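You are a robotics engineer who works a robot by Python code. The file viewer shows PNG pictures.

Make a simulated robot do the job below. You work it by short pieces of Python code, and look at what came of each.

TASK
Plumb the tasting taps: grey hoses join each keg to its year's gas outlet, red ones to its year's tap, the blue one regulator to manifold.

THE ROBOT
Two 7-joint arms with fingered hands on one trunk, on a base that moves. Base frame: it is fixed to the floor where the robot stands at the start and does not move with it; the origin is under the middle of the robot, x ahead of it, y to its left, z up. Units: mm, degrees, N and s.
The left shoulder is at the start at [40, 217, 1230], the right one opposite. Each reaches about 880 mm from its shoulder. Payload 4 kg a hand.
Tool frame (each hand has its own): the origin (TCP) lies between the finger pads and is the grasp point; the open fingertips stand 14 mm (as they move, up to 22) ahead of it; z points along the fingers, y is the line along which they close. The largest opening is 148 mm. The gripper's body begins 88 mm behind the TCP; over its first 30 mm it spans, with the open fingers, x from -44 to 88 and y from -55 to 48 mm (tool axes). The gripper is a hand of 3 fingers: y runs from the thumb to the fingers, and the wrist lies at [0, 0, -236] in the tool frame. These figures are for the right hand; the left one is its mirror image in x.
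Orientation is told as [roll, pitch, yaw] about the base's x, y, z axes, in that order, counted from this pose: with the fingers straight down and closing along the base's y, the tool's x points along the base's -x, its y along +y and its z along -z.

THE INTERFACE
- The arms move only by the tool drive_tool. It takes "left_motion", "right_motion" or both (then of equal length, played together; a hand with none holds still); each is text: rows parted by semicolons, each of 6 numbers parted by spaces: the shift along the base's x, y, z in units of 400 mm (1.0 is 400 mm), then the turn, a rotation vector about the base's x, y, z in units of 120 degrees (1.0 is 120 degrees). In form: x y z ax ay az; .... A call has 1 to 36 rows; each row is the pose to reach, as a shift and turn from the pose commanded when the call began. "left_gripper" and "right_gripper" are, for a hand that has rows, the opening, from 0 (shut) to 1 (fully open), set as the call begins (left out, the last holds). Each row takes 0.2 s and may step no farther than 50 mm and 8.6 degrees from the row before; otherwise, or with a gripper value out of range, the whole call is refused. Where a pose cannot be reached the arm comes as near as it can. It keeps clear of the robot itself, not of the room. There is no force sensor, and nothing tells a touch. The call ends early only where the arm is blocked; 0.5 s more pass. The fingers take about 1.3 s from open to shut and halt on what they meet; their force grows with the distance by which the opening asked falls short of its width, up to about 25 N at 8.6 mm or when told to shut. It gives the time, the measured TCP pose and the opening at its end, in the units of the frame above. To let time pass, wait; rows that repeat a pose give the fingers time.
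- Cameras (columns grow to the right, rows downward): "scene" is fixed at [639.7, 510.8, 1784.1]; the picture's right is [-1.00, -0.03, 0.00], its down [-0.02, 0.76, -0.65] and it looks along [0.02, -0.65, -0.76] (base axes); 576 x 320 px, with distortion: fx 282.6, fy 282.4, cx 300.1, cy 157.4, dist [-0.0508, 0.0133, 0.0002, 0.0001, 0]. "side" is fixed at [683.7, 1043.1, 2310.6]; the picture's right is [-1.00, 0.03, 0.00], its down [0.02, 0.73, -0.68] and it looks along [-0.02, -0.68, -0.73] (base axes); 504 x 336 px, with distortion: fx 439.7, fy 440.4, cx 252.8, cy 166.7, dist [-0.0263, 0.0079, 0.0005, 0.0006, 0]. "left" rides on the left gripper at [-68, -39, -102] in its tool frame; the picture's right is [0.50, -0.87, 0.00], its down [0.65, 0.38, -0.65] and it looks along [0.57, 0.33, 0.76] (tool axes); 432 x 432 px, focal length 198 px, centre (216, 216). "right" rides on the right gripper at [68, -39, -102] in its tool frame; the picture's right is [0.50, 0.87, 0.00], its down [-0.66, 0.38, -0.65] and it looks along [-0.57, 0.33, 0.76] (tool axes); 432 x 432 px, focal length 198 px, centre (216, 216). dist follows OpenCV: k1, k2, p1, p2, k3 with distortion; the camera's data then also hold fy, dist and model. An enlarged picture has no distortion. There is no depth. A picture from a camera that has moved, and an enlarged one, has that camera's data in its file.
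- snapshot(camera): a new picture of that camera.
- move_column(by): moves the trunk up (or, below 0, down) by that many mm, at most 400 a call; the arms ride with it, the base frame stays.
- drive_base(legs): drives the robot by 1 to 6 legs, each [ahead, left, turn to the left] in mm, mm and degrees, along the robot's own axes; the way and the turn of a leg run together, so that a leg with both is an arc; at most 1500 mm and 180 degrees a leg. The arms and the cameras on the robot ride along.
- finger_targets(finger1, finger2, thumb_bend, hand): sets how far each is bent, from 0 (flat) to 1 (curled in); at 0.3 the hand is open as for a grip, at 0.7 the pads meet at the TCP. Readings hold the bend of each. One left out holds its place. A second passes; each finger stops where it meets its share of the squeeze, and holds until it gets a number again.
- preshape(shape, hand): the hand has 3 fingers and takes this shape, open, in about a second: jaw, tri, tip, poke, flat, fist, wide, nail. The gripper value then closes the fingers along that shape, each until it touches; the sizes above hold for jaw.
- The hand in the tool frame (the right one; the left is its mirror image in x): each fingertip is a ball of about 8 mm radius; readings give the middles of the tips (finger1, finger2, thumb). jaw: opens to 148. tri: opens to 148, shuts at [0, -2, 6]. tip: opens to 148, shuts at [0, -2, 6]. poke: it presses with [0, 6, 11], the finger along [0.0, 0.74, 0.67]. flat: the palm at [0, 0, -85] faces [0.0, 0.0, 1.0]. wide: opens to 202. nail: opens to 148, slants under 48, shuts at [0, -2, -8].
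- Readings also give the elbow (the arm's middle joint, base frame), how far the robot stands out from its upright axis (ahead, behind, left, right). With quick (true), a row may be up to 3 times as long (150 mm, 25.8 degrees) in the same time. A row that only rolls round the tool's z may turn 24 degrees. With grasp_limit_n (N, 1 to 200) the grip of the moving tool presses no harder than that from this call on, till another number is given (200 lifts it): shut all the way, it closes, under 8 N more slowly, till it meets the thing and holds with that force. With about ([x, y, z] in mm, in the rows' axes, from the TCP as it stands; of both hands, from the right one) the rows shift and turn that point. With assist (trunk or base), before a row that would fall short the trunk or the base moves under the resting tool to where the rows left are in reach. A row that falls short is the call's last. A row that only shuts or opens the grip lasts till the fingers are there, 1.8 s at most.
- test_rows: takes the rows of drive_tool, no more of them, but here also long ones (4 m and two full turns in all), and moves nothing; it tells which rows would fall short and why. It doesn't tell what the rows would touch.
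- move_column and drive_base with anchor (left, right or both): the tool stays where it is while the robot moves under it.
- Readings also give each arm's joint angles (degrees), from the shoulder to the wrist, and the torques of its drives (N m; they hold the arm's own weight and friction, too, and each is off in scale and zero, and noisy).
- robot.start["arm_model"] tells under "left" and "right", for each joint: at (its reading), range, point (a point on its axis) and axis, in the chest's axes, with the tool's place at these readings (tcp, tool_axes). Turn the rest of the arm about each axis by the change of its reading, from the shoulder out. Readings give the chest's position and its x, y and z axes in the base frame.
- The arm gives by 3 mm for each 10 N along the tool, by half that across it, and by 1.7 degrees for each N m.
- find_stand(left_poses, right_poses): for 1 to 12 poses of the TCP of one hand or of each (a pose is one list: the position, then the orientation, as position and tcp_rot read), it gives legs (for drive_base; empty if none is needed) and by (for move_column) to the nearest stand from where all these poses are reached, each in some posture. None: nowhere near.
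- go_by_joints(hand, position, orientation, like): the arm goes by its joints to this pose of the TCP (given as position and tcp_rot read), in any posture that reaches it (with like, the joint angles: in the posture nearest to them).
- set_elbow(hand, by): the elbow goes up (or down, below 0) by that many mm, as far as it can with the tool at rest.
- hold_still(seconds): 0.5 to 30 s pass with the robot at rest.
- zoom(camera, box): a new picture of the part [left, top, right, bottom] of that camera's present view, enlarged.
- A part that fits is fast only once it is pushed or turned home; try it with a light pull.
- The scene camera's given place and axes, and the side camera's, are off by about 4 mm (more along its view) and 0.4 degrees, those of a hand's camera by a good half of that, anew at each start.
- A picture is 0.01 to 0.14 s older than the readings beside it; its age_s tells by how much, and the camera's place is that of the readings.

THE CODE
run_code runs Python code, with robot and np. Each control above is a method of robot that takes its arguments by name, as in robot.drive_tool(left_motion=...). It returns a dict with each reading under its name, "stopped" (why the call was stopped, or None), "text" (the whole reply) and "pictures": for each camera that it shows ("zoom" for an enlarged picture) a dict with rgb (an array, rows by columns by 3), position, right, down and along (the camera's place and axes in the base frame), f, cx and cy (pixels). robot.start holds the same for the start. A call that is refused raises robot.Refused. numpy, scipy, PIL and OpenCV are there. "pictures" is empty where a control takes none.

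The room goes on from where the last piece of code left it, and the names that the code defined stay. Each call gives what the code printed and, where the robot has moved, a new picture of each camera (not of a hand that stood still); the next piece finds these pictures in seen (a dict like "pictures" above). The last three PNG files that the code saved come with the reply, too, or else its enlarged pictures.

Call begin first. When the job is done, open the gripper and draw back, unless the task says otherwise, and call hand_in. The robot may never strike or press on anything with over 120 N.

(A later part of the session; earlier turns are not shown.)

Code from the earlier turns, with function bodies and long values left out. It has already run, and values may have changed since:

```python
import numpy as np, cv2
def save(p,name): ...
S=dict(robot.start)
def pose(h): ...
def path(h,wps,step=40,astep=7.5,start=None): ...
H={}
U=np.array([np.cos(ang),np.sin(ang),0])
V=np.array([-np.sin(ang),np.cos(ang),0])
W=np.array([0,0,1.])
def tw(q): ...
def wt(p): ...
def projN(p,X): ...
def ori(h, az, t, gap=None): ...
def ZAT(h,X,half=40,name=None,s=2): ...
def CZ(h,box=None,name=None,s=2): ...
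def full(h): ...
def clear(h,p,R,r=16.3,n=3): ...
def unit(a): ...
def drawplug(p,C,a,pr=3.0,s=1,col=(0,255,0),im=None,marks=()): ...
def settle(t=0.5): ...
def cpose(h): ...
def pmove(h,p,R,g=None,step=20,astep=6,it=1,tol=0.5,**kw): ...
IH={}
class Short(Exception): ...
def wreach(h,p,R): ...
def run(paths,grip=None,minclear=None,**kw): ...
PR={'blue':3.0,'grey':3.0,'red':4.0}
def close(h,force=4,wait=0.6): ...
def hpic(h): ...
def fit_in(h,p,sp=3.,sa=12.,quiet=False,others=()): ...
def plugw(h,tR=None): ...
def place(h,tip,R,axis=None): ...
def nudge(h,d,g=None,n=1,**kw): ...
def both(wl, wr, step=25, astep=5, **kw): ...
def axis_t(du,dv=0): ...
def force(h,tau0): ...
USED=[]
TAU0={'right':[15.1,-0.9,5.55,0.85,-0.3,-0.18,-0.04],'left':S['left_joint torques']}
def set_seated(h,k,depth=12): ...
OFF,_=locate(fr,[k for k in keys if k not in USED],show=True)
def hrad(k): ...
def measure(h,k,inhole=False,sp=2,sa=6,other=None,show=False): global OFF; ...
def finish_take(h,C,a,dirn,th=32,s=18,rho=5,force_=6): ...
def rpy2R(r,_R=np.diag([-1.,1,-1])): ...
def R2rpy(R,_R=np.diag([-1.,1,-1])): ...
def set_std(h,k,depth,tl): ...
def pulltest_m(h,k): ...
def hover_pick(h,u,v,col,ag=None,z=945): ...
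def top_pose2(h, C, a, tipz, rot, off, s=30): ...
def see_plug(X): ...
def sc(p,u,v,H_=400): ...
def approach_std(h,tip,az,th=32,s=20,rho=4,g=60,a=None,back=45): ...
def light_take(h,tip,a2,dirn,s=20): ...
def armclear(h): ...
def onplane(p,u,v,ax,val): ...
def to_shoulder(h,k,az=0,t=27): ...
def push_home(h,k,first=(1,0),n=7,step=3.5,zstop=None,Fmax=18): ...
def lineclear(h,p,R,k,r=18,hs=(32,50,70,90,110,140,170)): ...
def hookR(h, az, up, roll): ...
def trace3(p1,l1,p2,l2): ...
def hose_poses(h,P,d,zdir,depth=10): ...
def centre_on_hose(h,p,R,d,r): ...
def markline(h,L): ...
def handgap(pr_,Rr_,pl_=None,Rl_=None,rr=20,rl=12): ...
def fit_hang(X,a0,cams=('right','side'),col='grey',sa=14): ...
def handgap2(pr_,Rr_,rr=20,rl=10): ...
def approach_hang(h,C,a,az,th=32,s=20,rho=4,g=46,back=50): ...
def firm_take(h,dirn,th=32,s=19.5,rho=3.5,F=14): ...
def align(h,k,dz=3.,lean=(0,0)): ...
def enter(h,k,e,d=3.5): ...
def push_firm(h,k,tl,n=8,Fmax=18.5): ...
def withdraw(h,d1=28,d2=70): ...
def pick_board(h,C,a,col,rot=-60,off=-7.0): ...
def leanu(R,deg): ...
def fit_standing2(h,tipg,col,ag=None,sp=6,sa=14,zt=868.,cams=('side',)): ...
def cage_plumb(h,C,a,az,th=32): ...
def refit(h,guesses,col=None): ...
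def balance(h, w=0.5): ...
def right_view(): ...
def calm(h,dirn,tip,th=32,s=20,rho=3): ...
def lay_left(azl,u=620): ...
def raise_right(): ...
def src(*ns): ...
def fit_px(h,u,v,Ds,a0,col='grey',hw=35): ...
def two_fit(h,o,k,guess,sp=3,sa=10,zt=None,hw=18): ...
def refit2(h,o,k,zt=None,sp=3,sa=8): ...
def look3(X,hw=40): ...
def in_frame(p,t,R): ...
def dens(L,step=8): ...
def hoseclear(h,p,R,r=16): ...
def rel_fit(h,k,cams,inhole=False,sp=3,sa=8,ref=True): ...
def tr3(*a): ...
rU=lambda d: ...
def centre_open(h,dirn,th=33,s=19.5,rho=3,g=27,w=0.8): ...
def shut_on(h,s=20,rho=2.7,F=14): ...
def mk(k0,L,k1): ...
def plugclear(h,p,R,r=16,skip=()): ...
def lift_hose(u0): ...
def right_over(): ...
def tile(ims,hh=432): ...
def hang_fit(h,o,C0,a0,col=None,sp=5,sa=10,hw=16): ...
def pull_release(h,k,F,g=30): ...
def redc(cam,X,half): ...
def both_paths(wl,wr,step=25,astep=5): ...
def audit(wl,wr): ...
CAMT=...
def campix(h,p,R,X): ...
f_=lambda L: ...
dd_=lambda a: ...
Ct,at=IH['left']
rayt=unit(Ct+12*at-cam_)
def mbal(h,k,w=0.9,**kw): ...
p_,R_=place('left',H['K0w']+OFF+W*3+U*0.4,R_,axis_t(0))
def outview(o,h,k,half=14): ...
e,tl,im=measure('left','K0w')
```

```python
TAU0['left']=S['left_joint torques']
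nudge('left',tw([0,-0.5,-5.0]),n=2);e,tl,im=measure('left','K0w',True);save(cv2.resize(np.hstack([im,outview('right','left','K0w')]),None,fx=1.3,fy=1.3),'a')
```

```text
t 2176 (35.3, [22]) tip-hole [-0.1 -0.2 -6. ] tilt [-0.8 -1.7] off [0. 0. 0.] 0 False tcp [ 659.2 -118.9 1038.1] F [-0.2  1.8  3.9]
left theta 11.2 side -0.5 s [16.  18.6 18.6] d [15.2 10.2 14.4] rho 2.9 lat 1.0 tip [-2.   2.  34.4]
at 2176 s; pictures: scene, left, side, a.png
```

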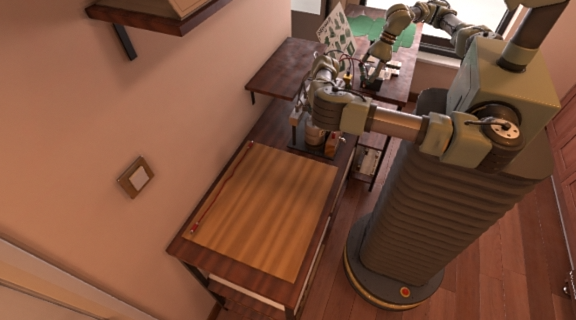

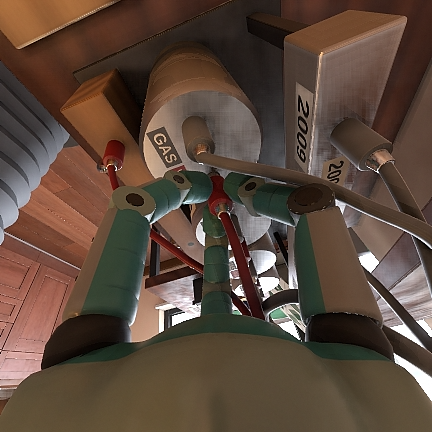

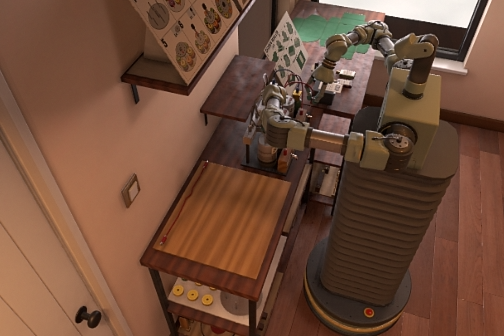

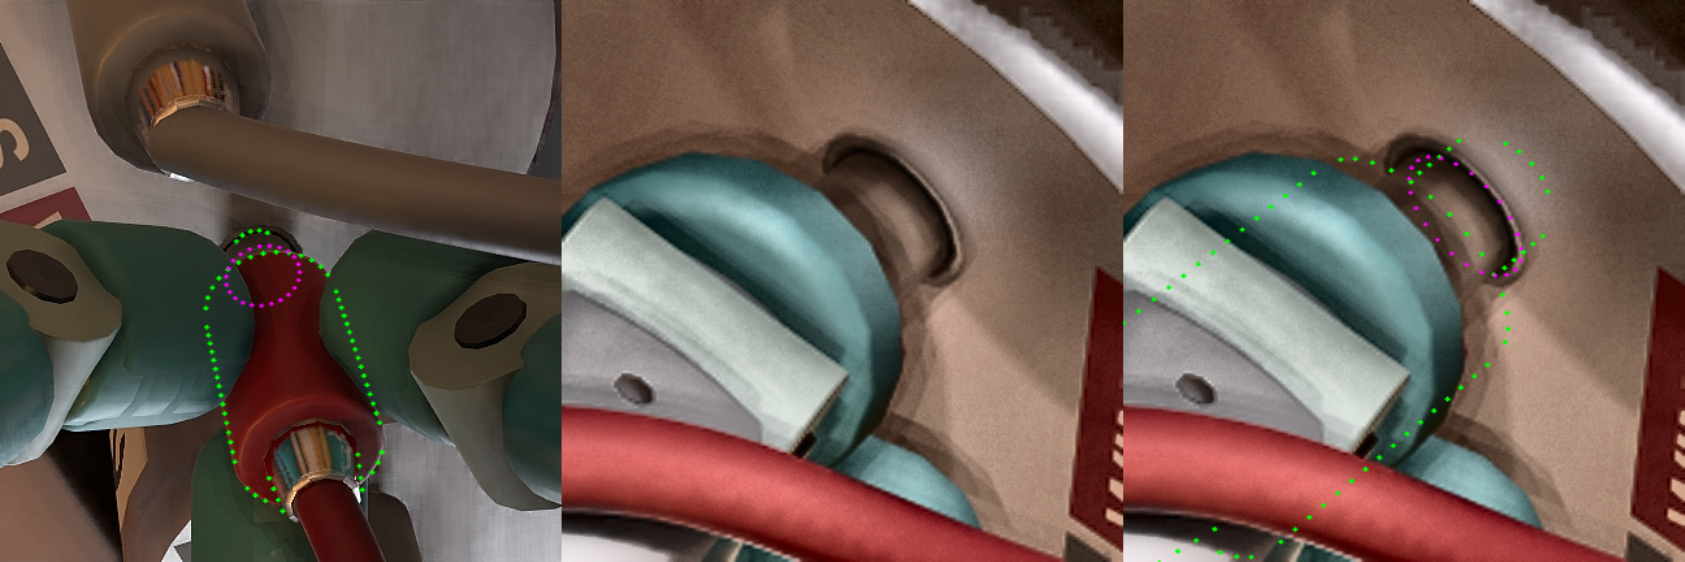

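```python
nudge('left',tw([0,0,-2.5]));close('left',25,0);ims=[]
for i in range(5):
    nudge('left',tw([0,0,-3.5]));e,tl,im=measure('left','K0w',True,sp=2,sa=5);Fv=force('left',TAU0['left']);F_=Fv[2];ims.append(im)
    if F_>17:break
save(cv2.resize(np.hstack([im,outview('right','left','K0w',20)]),None,fx=1.3,fy=1.3),'a')
```

```text
gap 15.1 [[-8.5, 6.3, 4.2], [11.2, 5.6, 5.2], [-0.2, -14.7, 5.1]]
t 2178 (31.9, [20]) tip-hole [ 0.2 -0.5 -8.3] tilt [ 1.7 -3.6] off [0. 0. 0.] 0 False tcp [ 658.3 -119.  1034.1] F [-0.5  2.   7.9]
left theta 8.4 side -1.1 s [15.1 16.9 16.6] d [13.  10.9 14.1] rho 2.4 lat 0.5 tip [-1.4  0.8 32.9]
t 2179 (25.0, [13]) tip-hole [-0.2 -0.6 -9.9] tilt [-1.  -3.1] off [0. 0. 0.] 0 False tcp [ 659.5 -118.5 1032.9] F [-1.1  1.7 10.8]
left theta 10.7 side 0.7 s [14.9 17.1 17.5] d [13.4 10.  14.6] rho 2.8 lat 1.2 tip [-1.2  2.5 33.2]
t 2180 (23.1, [7]) tip-hole [-0.1 -0.  -8.7] tilt [-0.6 -0.1] off [0. 0. 0.] 0 False tcp [ 659.3 -120.2 1033. ] F [-1.2  0.7 13.8]
left theta 12.8 side -1.7 s [13.4 16.6 17.4] d [12.8 10.7 12.4] rho 2.2 lat 0.6 tip [-3.2  1.7 31.8]
t 2180 (18.8, [10]) tip-hole [ -0.2   0.7 -14.6] tilt [-0.9  2.9] off [0. 0. 0.] 0 False tcp [ 659.4 -120.8 1027.3] F [-0.8 -0.5 12.4]
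left theta 15.1 side -3.6 s [13.1 17.6 17.2] d [12.8 11.6 12.5] rho 2.2 lat 0.7 tip [-4.5  1.5 31.6]
t 2181 (19.8, [12]) tip-hole [ -0.2   1.6 -13.2] tilt [-0.8  6.7] off [0. 0. 0.] 0 False tcp [ 659.4 -121.4 1028.3] F [-1.6  0.3 19.4]
left theta 18.1 side -6.1 s [12.3 18.2 16.6] d [12.9 11.1 12.8] rho 2.4 lat 0.9 tip [-5.9  1.2 31.1]
at 2181 s; pictures: scene, left, side, a.png
```

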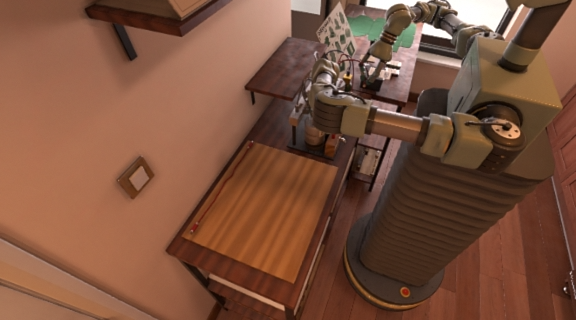

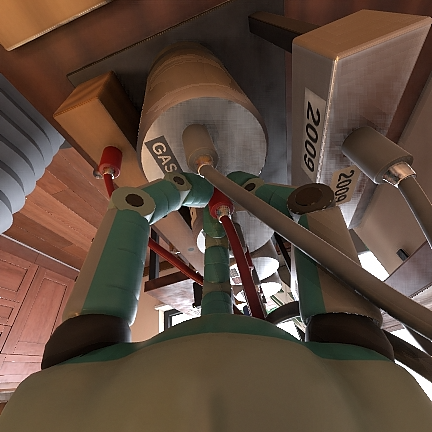

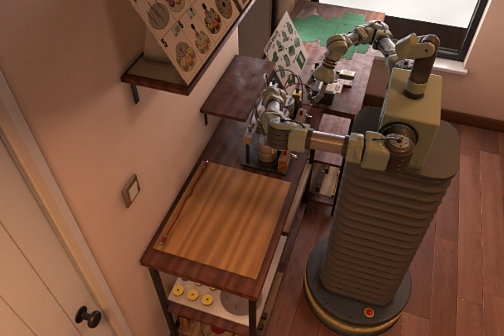

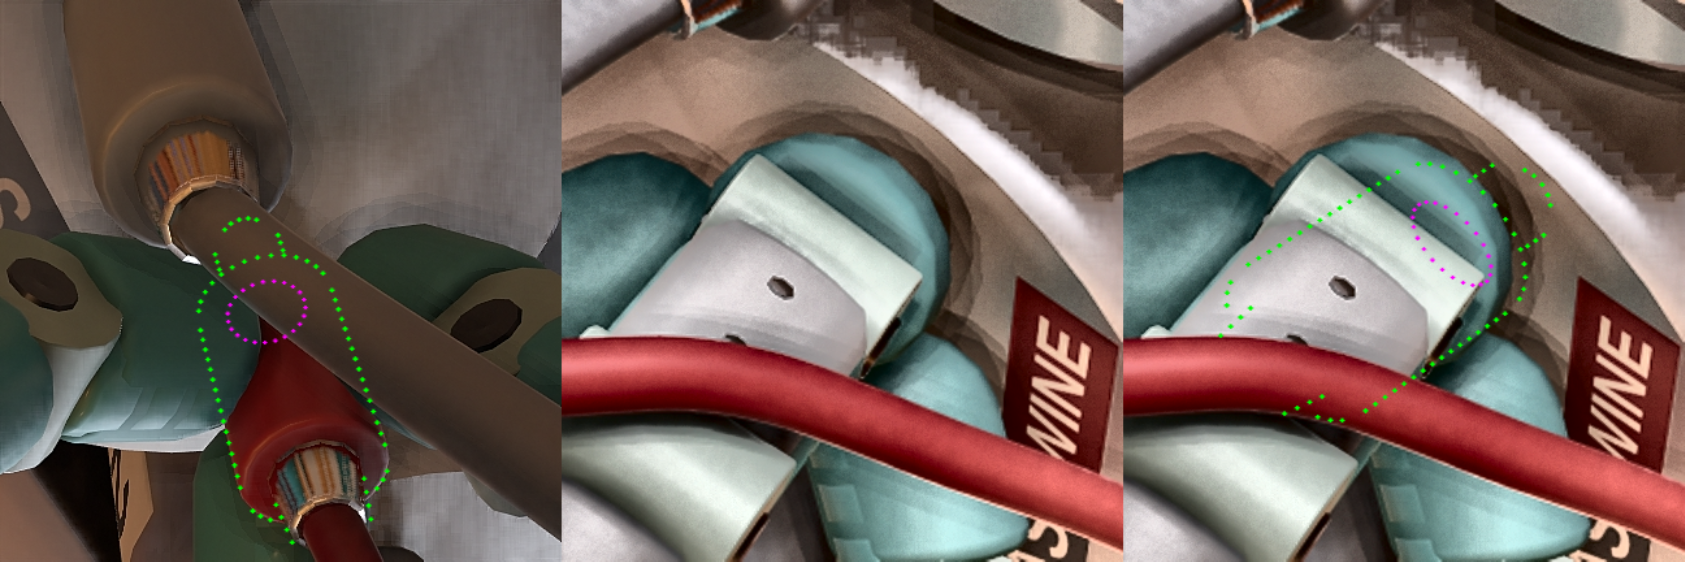

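```python
e,tl,im=pull_release('left','K0w',F_,g=24)
save(cv2.resize(np.hstack([im,outview('right','left','K0w',20)]),None,fx=1.3,fy=1.3),'a')
```

```text
unloaded [ 0.6 -2.3  1.8]
pull 0.1 -1.5
pull 0.4 -4.9
pull -0.7 -9.7
t 2186 (30.3, [28]) tip-hole [  0.4   0.1 -11.8] tilt [0.3 0.9] off [-0.6  0.3 -0.5] 2 False tcp [ 658.4 -120.4 1033.4] F [-0.6  0.5 -2.2]
left theta 12.4 side -3.2 s [12.7 19.8 18.4] d [22.1 17.5 18.7] rho 3.1 lat 0.1 tip [-3.7  0.3 35.3]
at 2186 s; pictures: scene, left, side, a.png
```

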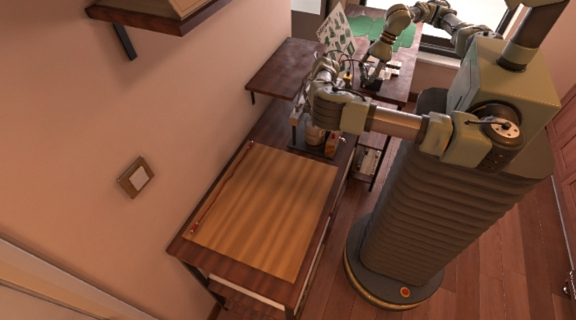

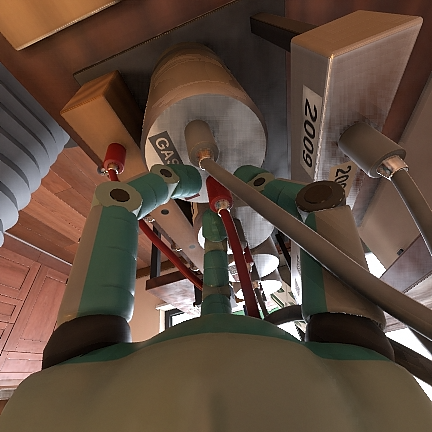

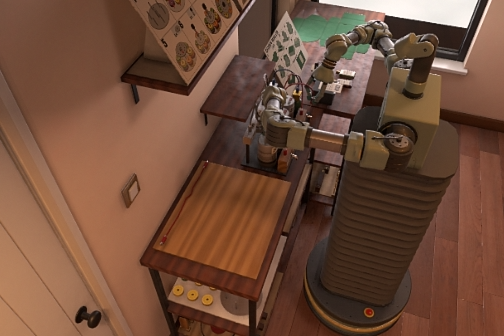

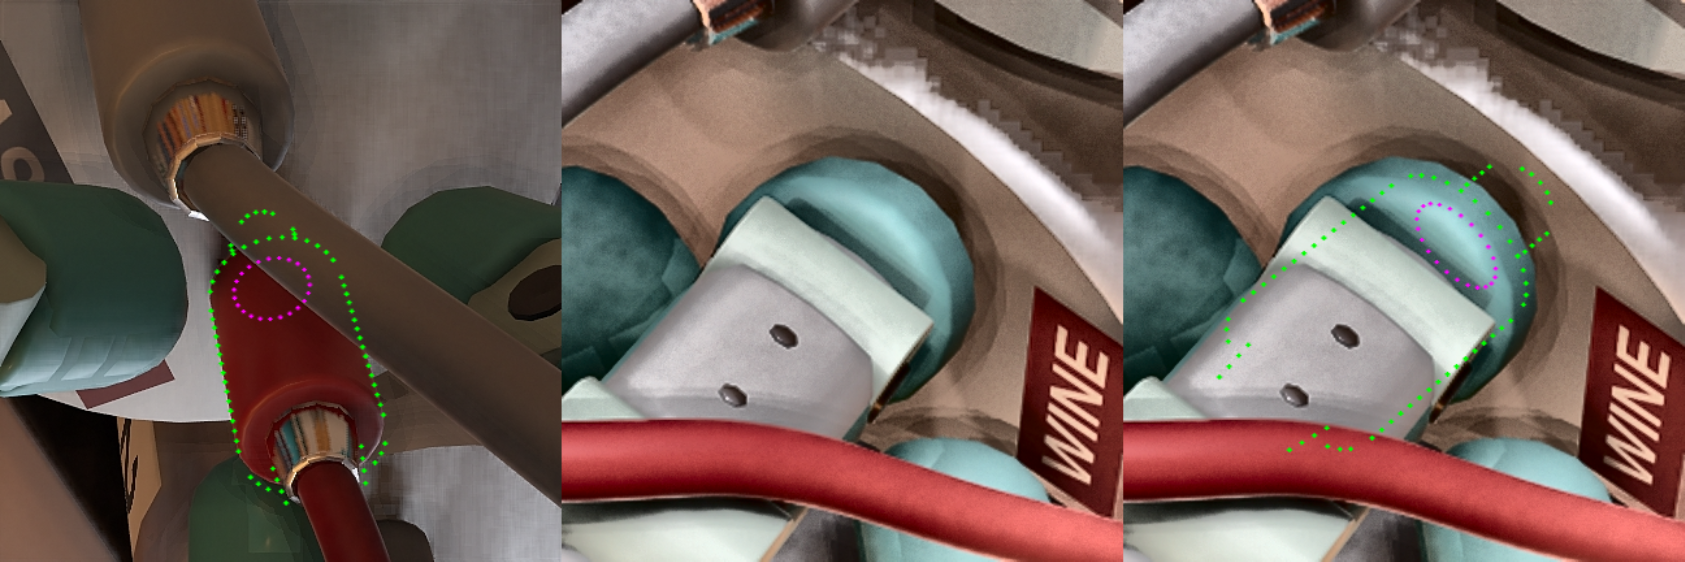

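```python
USED.append('K0w');t_,R_=pose('left')
pp=path('left',[(t_+W*26,None),(t_+tw([-30,14,40]),None),(t_+tw([-55,45,52]),None)],10,5)
print(min((plugclear('left',p,R,r=20,skip=['K0w']) for p,R in pp),key=lambda x:x[1]))
run({'left':pp});i1=full('left')['rgb']
run({'left':path('left',[(t_+tw([-85,100,60]),None)],12,5)});settle(0.5)
ZAT('right',H['K0w']+W*25+V*15,32,'a',s=2);save(i1,'b')
```

```text
('K0g', 10.1)
at 2191 s; pictures: scene, left, side, a.png, b.png
```

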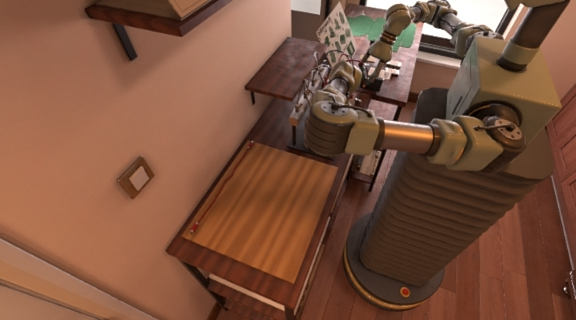

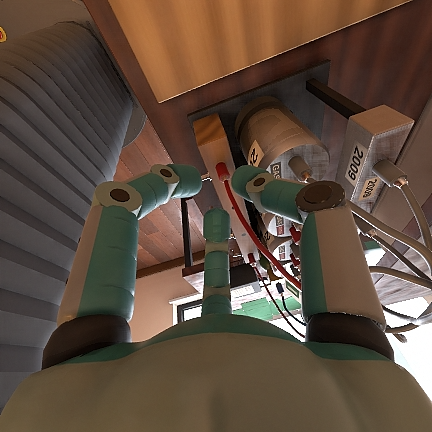

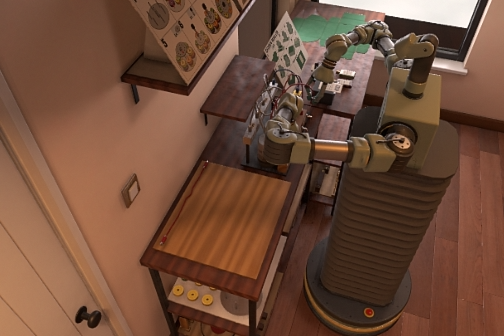

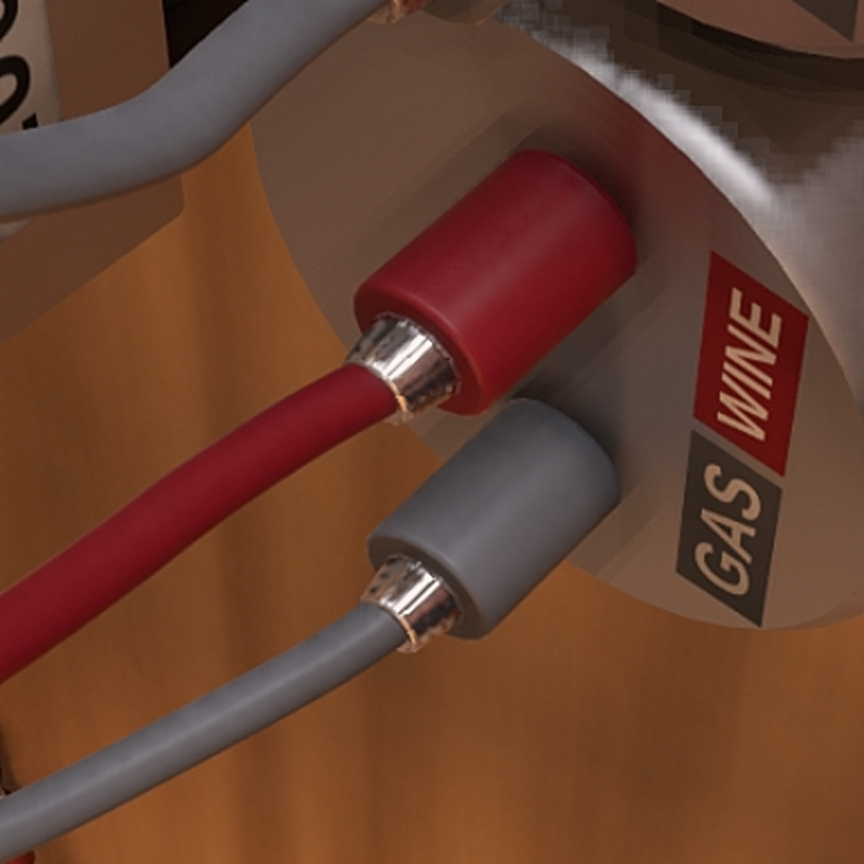

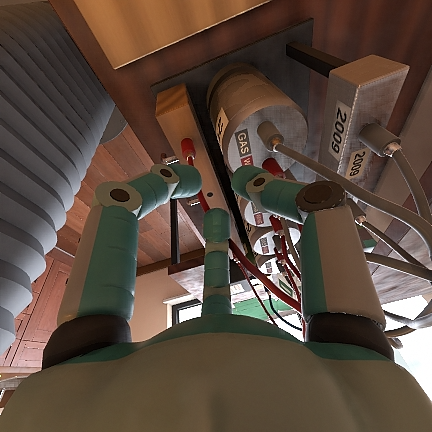

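```python
im=fit_in('right',hpic('right'),2,8);save(im,'a')
for az_ in (-15,0,10,20,30,45):
    p_,R_=place('right',H['T2']-W*12,ori('right',az_,10),axis_t(0));hc=hoseclear('right',p_,R_)
    print(az_,clear('right',p_,R_,n=2),plugclear('right',p_,R_),min(hc.items(),key=lambda x:x[1]),round(wreach('right',p_,R_)))
p_,R_=place('right',H['T2']+W*14,ori('right',15,10),axis_t(0))
WL=[(tw([500,-30,1090]),ori('left',-50,25)),(tw([492,-85,1050]),ori('left',-55,38)),(tw([492,-85,1050]),ori('left',-55,38))]
WR=[(tw([520,-290,1085]),ori('right',40,15)),(p_-35*U+W*35,R_),(p_,R_)]
audit(WL,WR);print(campix('left',*WL[-1],H['T2']),clear('left',*WL[-1],r=55),hoseclear('left',*WL[-1],55))
```

```text
(31.1, [19]) right theta 10.2 side -0.2 s [16.5 18.9 19.4] d [14.3 11.7 13. ] rho 1.9 lat -1.5 tip [ 2.   3.  34.7]
-15 [('tap', 5.3), ('keg2', 14.3)] ('K2g', 40.3) ('RC', 44) 390
0 [('tap', 5.3), ('taps', 15.4)] ('T3', 44.2) ('RC', 48) 389
10 [('tap', 5.3), ('taps', 15.5)] ('K2w', 44.3) ('RC', 49) 391
20 [('tap', 5.3), ('keg2', 11.2)] ('K2w', 36.7) ('RC', 42) 393
30 [('keg2', 3.5), ('tap', 5.3)] ('K2w', 29.8) ('RC', 35) 397
45 [('keg2', -7.1), ('tap', 5.3)] ('K2w', 22.0) ('RC', 27) 405
left hose {'B': 379, 'RB': 58, 'K3M0': 166, 'M3K1': 160, 'M2K0': 101, 'M1K2': 125, 'RC': 261} env ('keg0', 100.4) plug ('T0', 87.2) reach 289 383
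right hose {'B': 102, 'RB': 70, 'K3M0': 53, 'M3K1': 85, 'M2K0': 120, 'M1K2': 65, 'RC': 46} env ('keg2', 16.2) plug ('K2w', 40.5) reach 304 383
gap 142 dist 216 261
(array([255.27902771, 172.58803505]), array([ 493.69533057,   30.74090747, 1106.12635915]), np.float64(370.50335515635817)) [('keg0', 83.8), ('taps', 102.5), ('tap', 104.4)] {'B': 357, 'RB': 32, 'K3M0': 183, 'M3K1': 140, 'M2K0': 105, 'M1K2': 130, 'RC': 249}
at 2191 s; pictures: a.png
```

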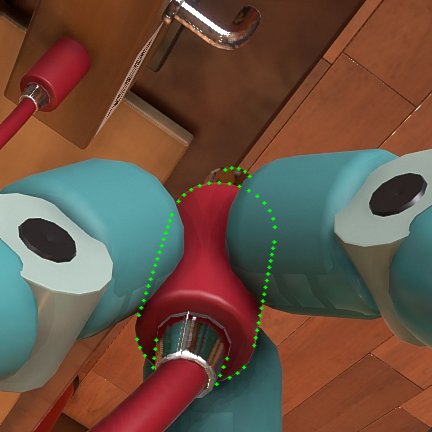

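```python
run({'right':path('right',WR[:1],15,5)})
try:run({'left':path('left',[(tw([502,-30,1090]),ori('left',-50,22)),(tw([495,-110,1045]),ori('left',-55,33))],15,5)},grip={'left':95/148})
except Short as ex:print(ex)
run({'right':path('right',WR[1:],12,5)});settle(0.5)
TAU0['right']=S['right_joint torques']
e,tl,im=measure('right','T2',show=True);save(cv2.resize(np.hstack([im,outview('left','right','T2',18)]),None,fx=1.3,fy=1.3),'a')
```

```text
{'T2': [-0.2, 0.0], 'T1': [0.2, -0.0]}
t 2199 (34.0, [23]) tip-hole [-0.5 -1.3 13.8] tilt [ 1.3 -1.8] off [-0.1  0.1 -0.1] 2 True tcp [ 576.3 -294.3  993.4] F [0. 0. 0.]
right theta 9.6 side 1.9 s [16.6 19.2 18.9] d [14.5 11.4 13.2] rho 2.1 lat -1.7 tip [ 2.1  2.1 34.8]
at 2199 s; pictures: scene, right, left, side, a.png
```

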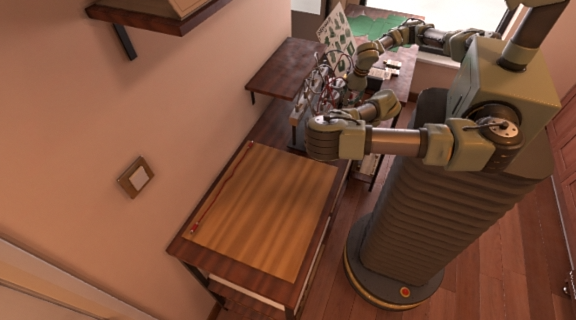

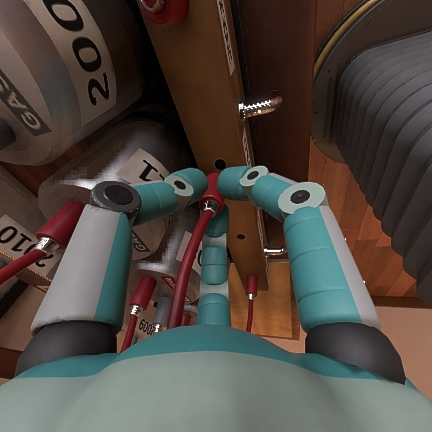

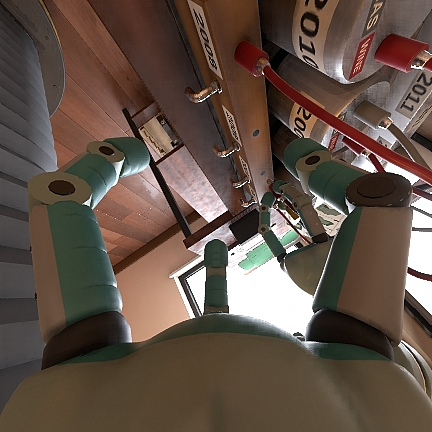

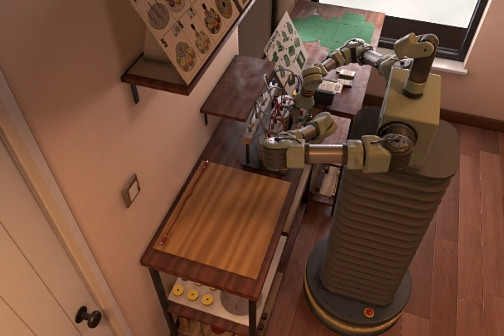

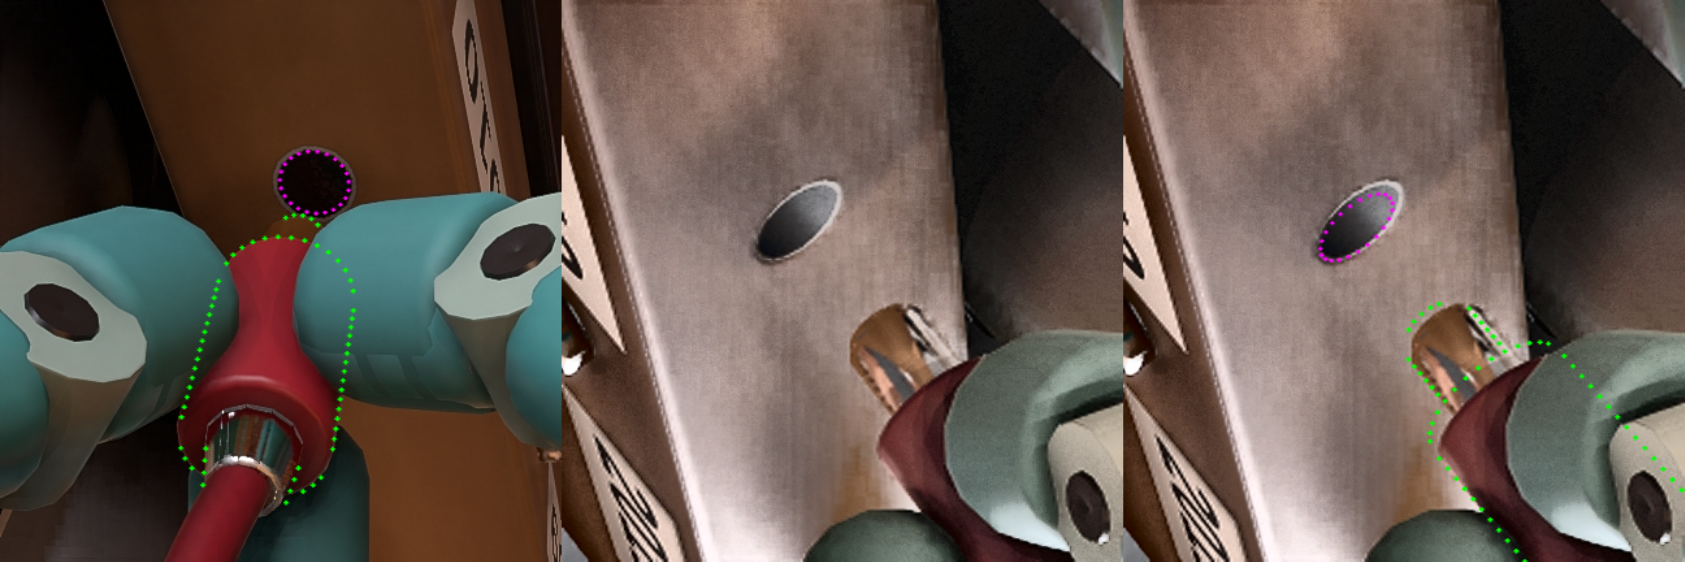

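```python
def debias(h,k_):
    Ct,at=IH[h];r=unit(Ct+12*at-CAMT[h][0]);IH[h]=(Ct-k_*r,at);return wt(pose(h)[1]@(-k_*r))
print(debias('right',1.6))
e,tl,im=align('right','T2');e=e+debias('right',1.6);print(e.round(1))
save(cv2.resize(np.hstack([im,outview('left','right','T2',14)]),None,fx=1.3,fy=1.3),'a')
```

```text
[-0.41928235 -0.82730236  1.30375347]
t 2200 (34.0, [23]) tip-hole [0.3 1.1 3.1] tilt [-0.1  0.4] off [ 2.5 -0.4 -0.2] 1 False tcp [ 577.8 -293.   982.6] F [-0.1  0.1  0.2]
right theta 9.7 side 1.4 s [16.5 19.  18.9] d [14.5 11.6 13. ] rho 2.1 lat -1.5 tip [ 2.   2.1 34.6]
[-0.1  0.2  4.4]
at 2200 s; pictures: scene, right, side, a.png
```

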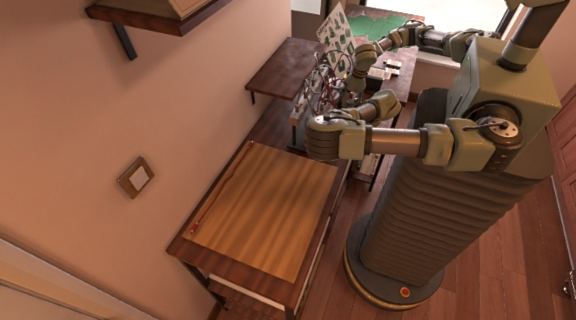

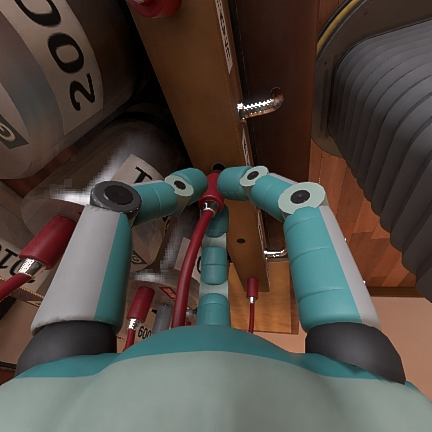

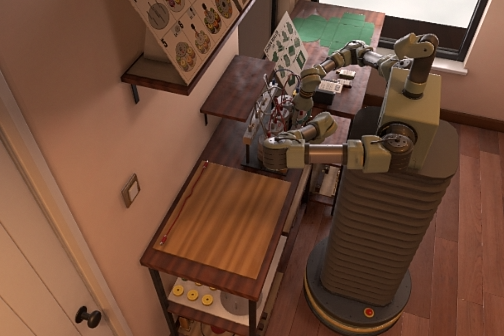

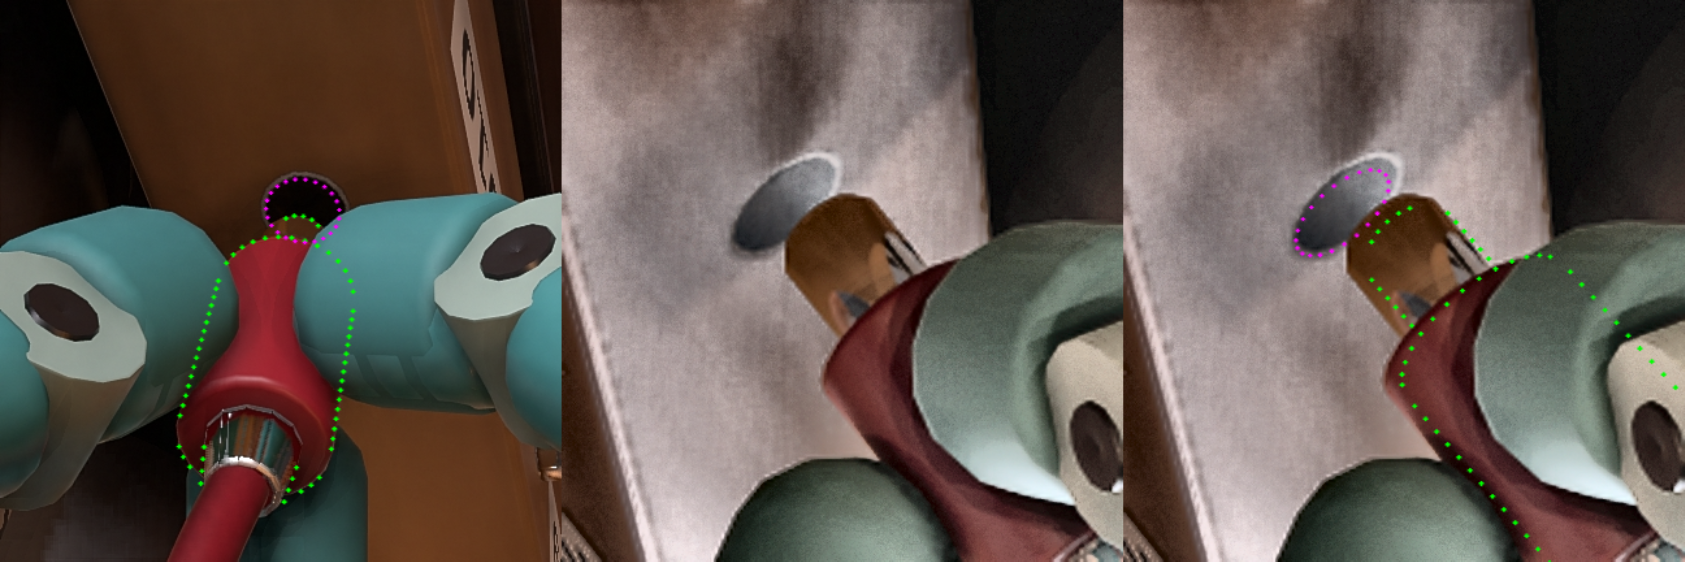

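```python
e,tl,im=enter('right','T2',np.array([0.6,1.1,3.5]),d=4)
save(cv2.resize(np.hstack([im,outview('left','right','T2',14)]),None,fx=1.3,fy=1.3),'a')
```

```text
t 2202 (33.3, [21]) tip-hole [ 0.   0.1 -4.1] tilt [0.4 0.7] off [ 1.1 -0.6 -0.4] 1 False tcp [ 577.6 -293.6  974.8] F [-0.7 -1.7  4.3]
right theta 9.1 side 1.2 s [16.  18.3 18.3] d [14.1 12.2 12.7] rho 1.7 lat -1.0 tip [ 2.2  1.8 34. ]
at 2201 s; pictures: scene, right, side, a.png
```

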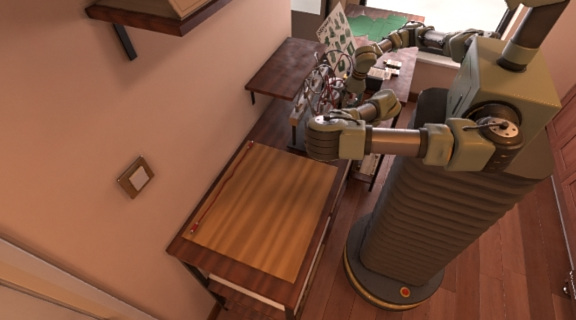

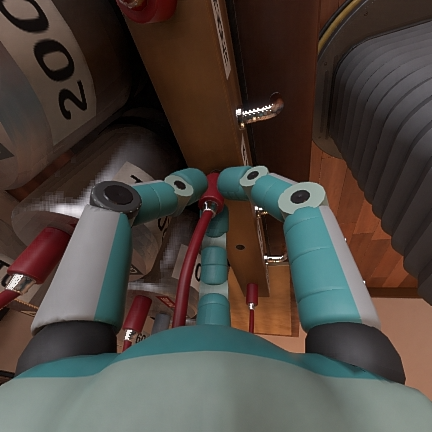

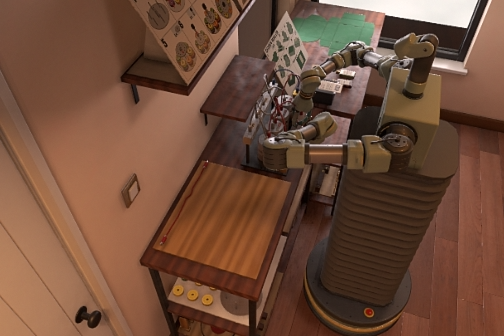

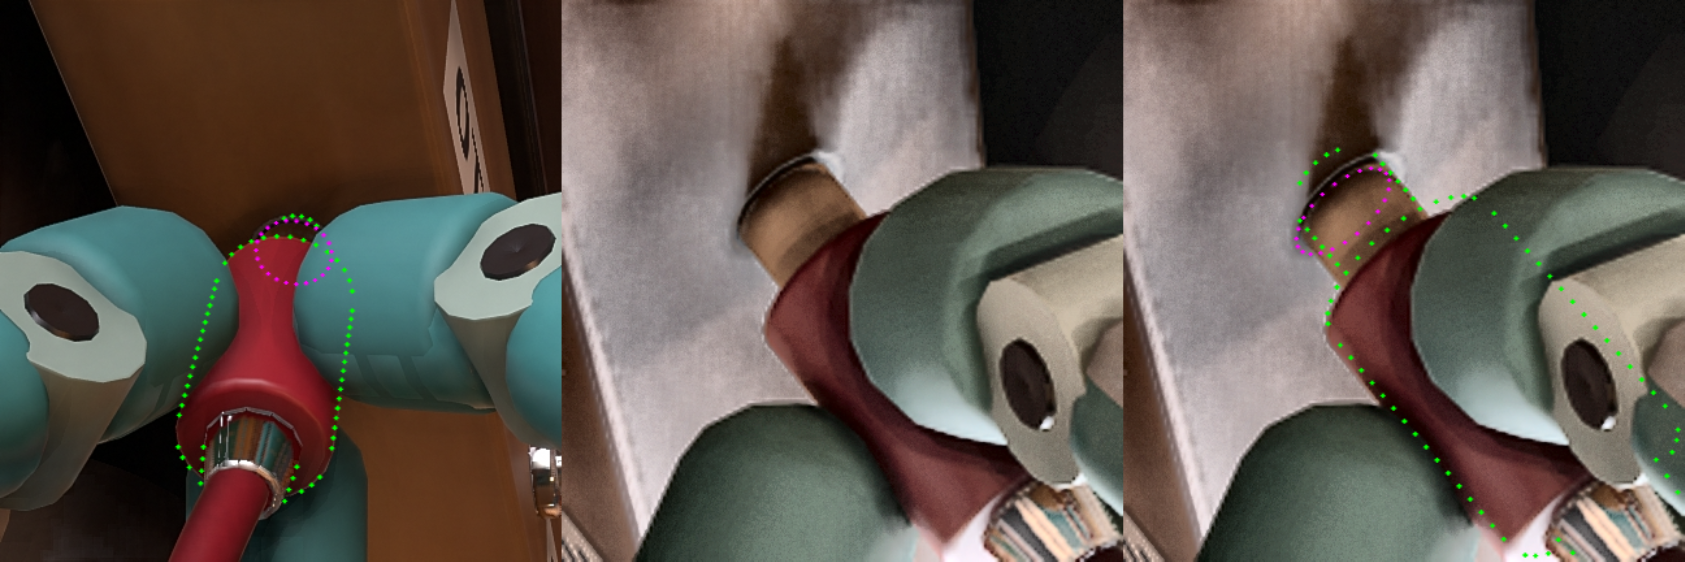

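```python
e,F_,im=push_firm('right','T2',tl,n=6,Fmax=17)
save(cv2.resize(np.hstack([im[:,-432:],outview('left','right','T2',18)]),None,fx=1.3,fy=1.3),'a')
```

```text
gap 13.7 [[10.8, 5.2, 3.8], [-10.4, 6.2, 4.2], [0.2, -12.3, 4.7]]
t 2203 (29.7, [15]) tip-hole [ 0.2  0.1 -7.2] tilt [1.8 0.3] off [ 1.2 -0.1  0.1] 1 False tcp [ 577.6 -293.   970.2] F [-0.8 -1.   8.1]
right theta 8.0 side 1.9 s [15.  17.5 16.3] d [13.3 10.7 12.5] rho 1.1 lat -0.8 tip [ 2.4  1.2 32.4]
t 2204 (30.0, [18]) tip-hole [ 0.1  0.2 -8.9] tilt [1.  1.1] off [ 0.6 -0.1  0.1] 1 False tcp [ 577.6 -294.   969. ] F [-1.6 -1.1 12.9]
right theta 8.8 side 1.0 s [15.4 18.  17.1] d [13.8 10.1 12.9] rho 1.5 lat -1.3 tip [ 1.9  2.1 33. ]
t 2204 (29.5, [18]) tip-hole [ -0.1  -0.2 -13.1] tilt [-0.4 -0.9] off [0.4 0.2 0.6] 1 False tcp [ 577.9 -293.8  965. ] F [-1.2 -1.2 12.5]
right theta 10.5 side 2.5 s [15.2 18.6 17.1] d [14.1  9.5 13.2] rho 1.8 lat -1.7 tip [ 2.6  2.1 33.2]
t 2205 (28.6, [14]) tip-hole [  0.1   0.2 -11.9] tilt [0.9 0.8] off [-0.8  0.2  0.1] 1 False tcp [ 578.3 -292.5  963.8] F [-1.9 -1.5 18.8]
right theta 9.0 side 1.2 s [13.  15.8 15.7] d [12.4 11.3 11.9] rho 0.6 lat -0.3 tip [ 3.   1.5 30.6]
at 2205 s; pictures: scene, right, side, a.png
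```

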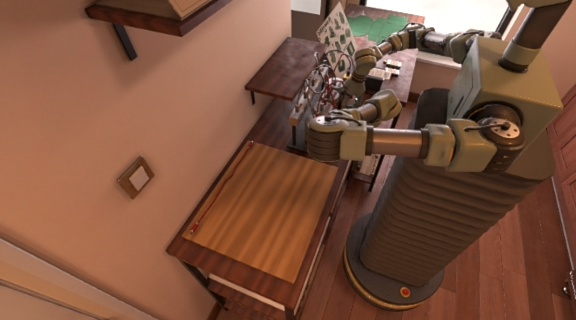

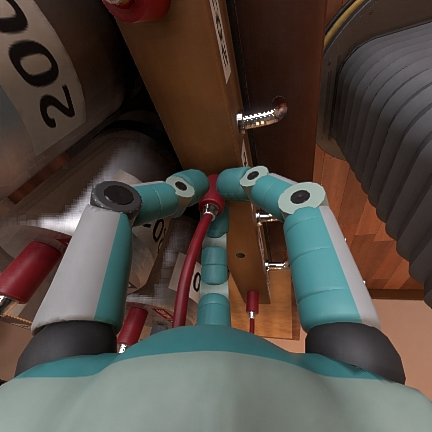

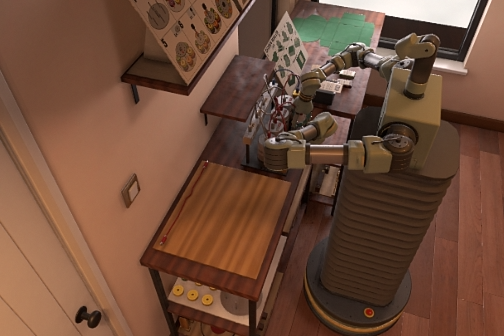

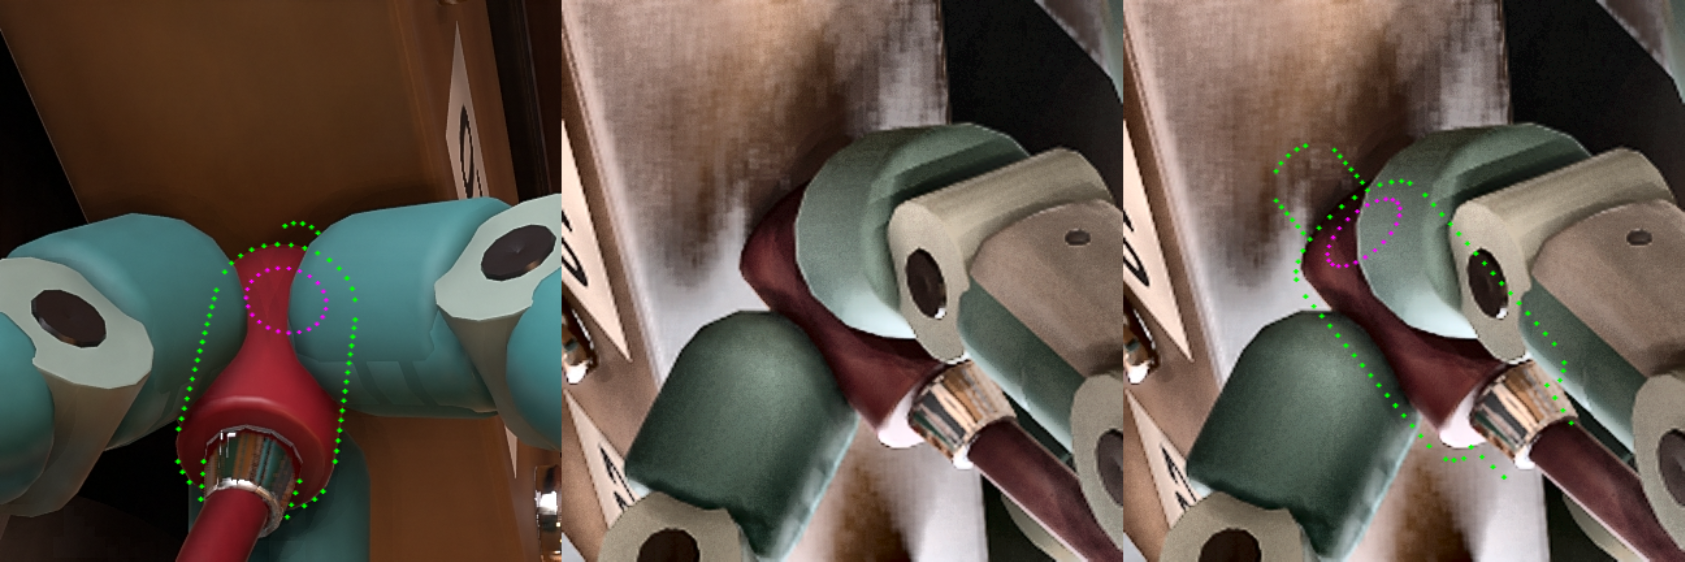

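```python
e,tl,im=pull_release('right','T2',F_,g=30);USED.append('T2')
t_,R_=pose('right')
run({'right':path('right',[(t_+W*22,None),(t_+W*40-45*U-12*V,None),(t_+W*90-80*U-35*V,None)],12,5)});settle(0.5)
set_seated('right','T2');save(cv2.resize(np.hstack([im,outview('left','right','T2',20)]),None,fx=1.3,fy=1.3),'a')
```

```text
unloaded [ 2.9  0.7 -2.2]
pull 0.3 -5.3
pull 1.6 -11.5
t 2210 (51.3, [45]) tip-hole [ -0.1   0.1 -12.6] tilt [ 0.5 -0.8] off [ 1.  -0.   0.2] 1 False tcp [ 577.5 -293.   969.2] F [-0.1 -0.5 -0.7]
right theta 9.4 side 2.8 s [15.1 22.7 19.9] d [23.6 21.  23. ] rho 1.5 lat -1.3 tip [ 3.2  1.6 36.8]
at 2213 s; pictures: scene, right, side, a.png
```

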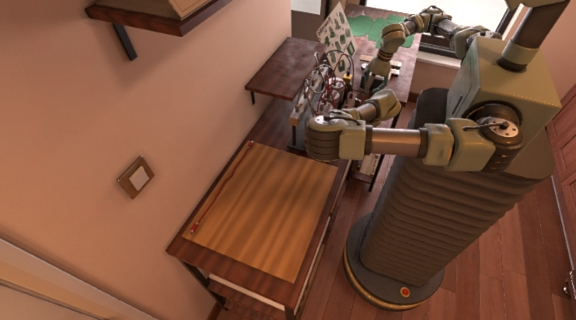

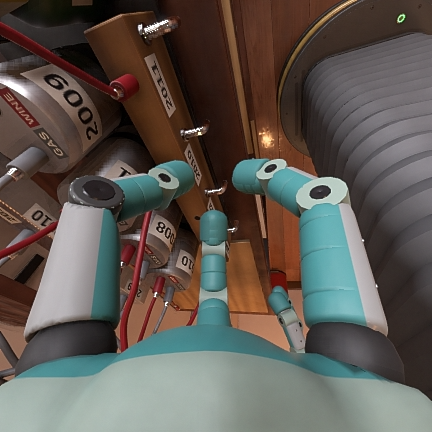

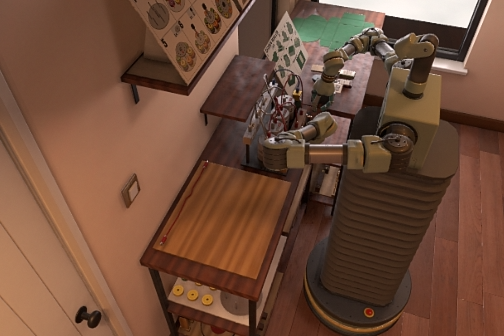

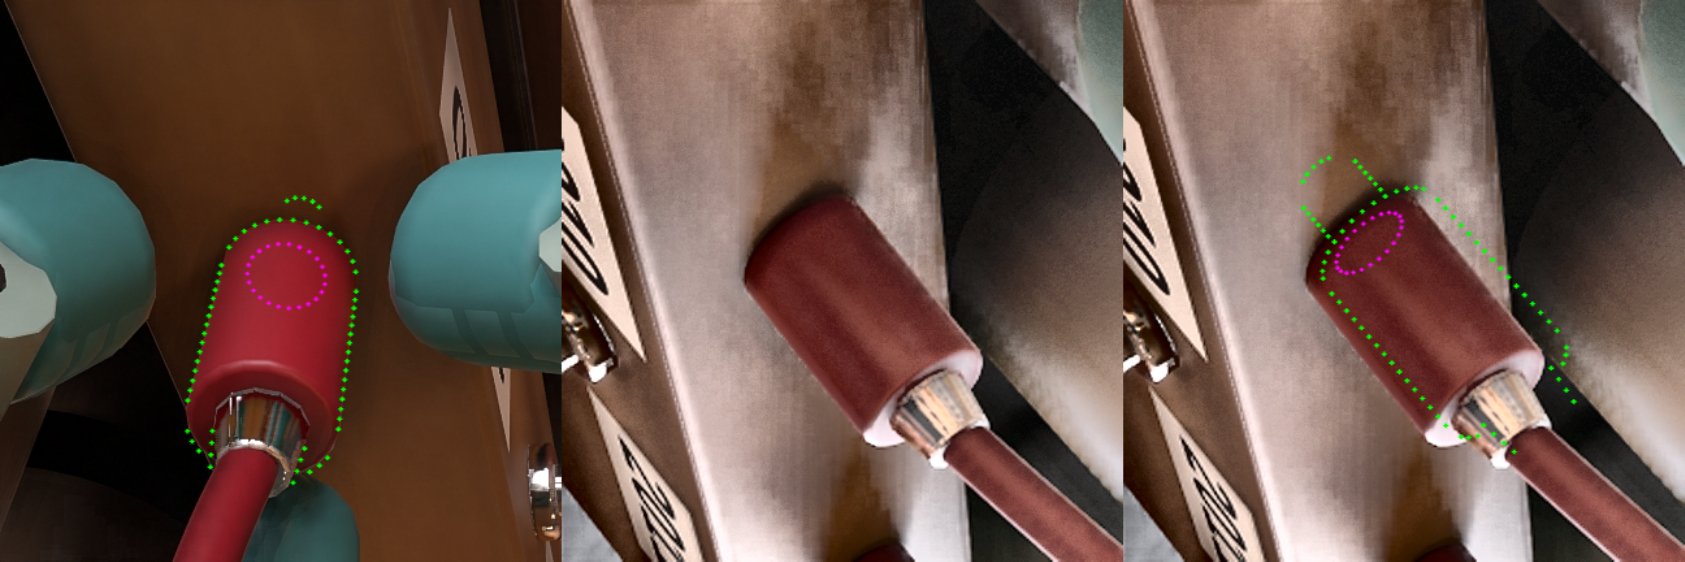

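```python
both([(tw([495,-80,1090]),ori('left',-50,20)),(tw([500,80,1130]),ori('left',-60,10)),(tw([545,330,1130]),ori('left',-60,0))],[(tw([490,-370,1110]),ori('right',30,20)),(tw([495,-410,1170]),ori('right',45,40)),(tw([505,-420,1200]),ori('right',50,48))],step=25,astep=6,grip={'right':110/148,'left':40/148});settle(0.5)
pA=CZ('right',[20,0,300,280],'a',s=2)
run({'right':path('right',[(tw([520,-400,1290]),ori('right',30,30)),(tw([585,-330,1310]),ori('right',15,14))],30,7)});settle(0.5)
pB=CZ('right',[60,0,380,320],'b',s=2)
```

```text
at 2223 s; pictures: scene, right, left, side, a.png, b.png
```

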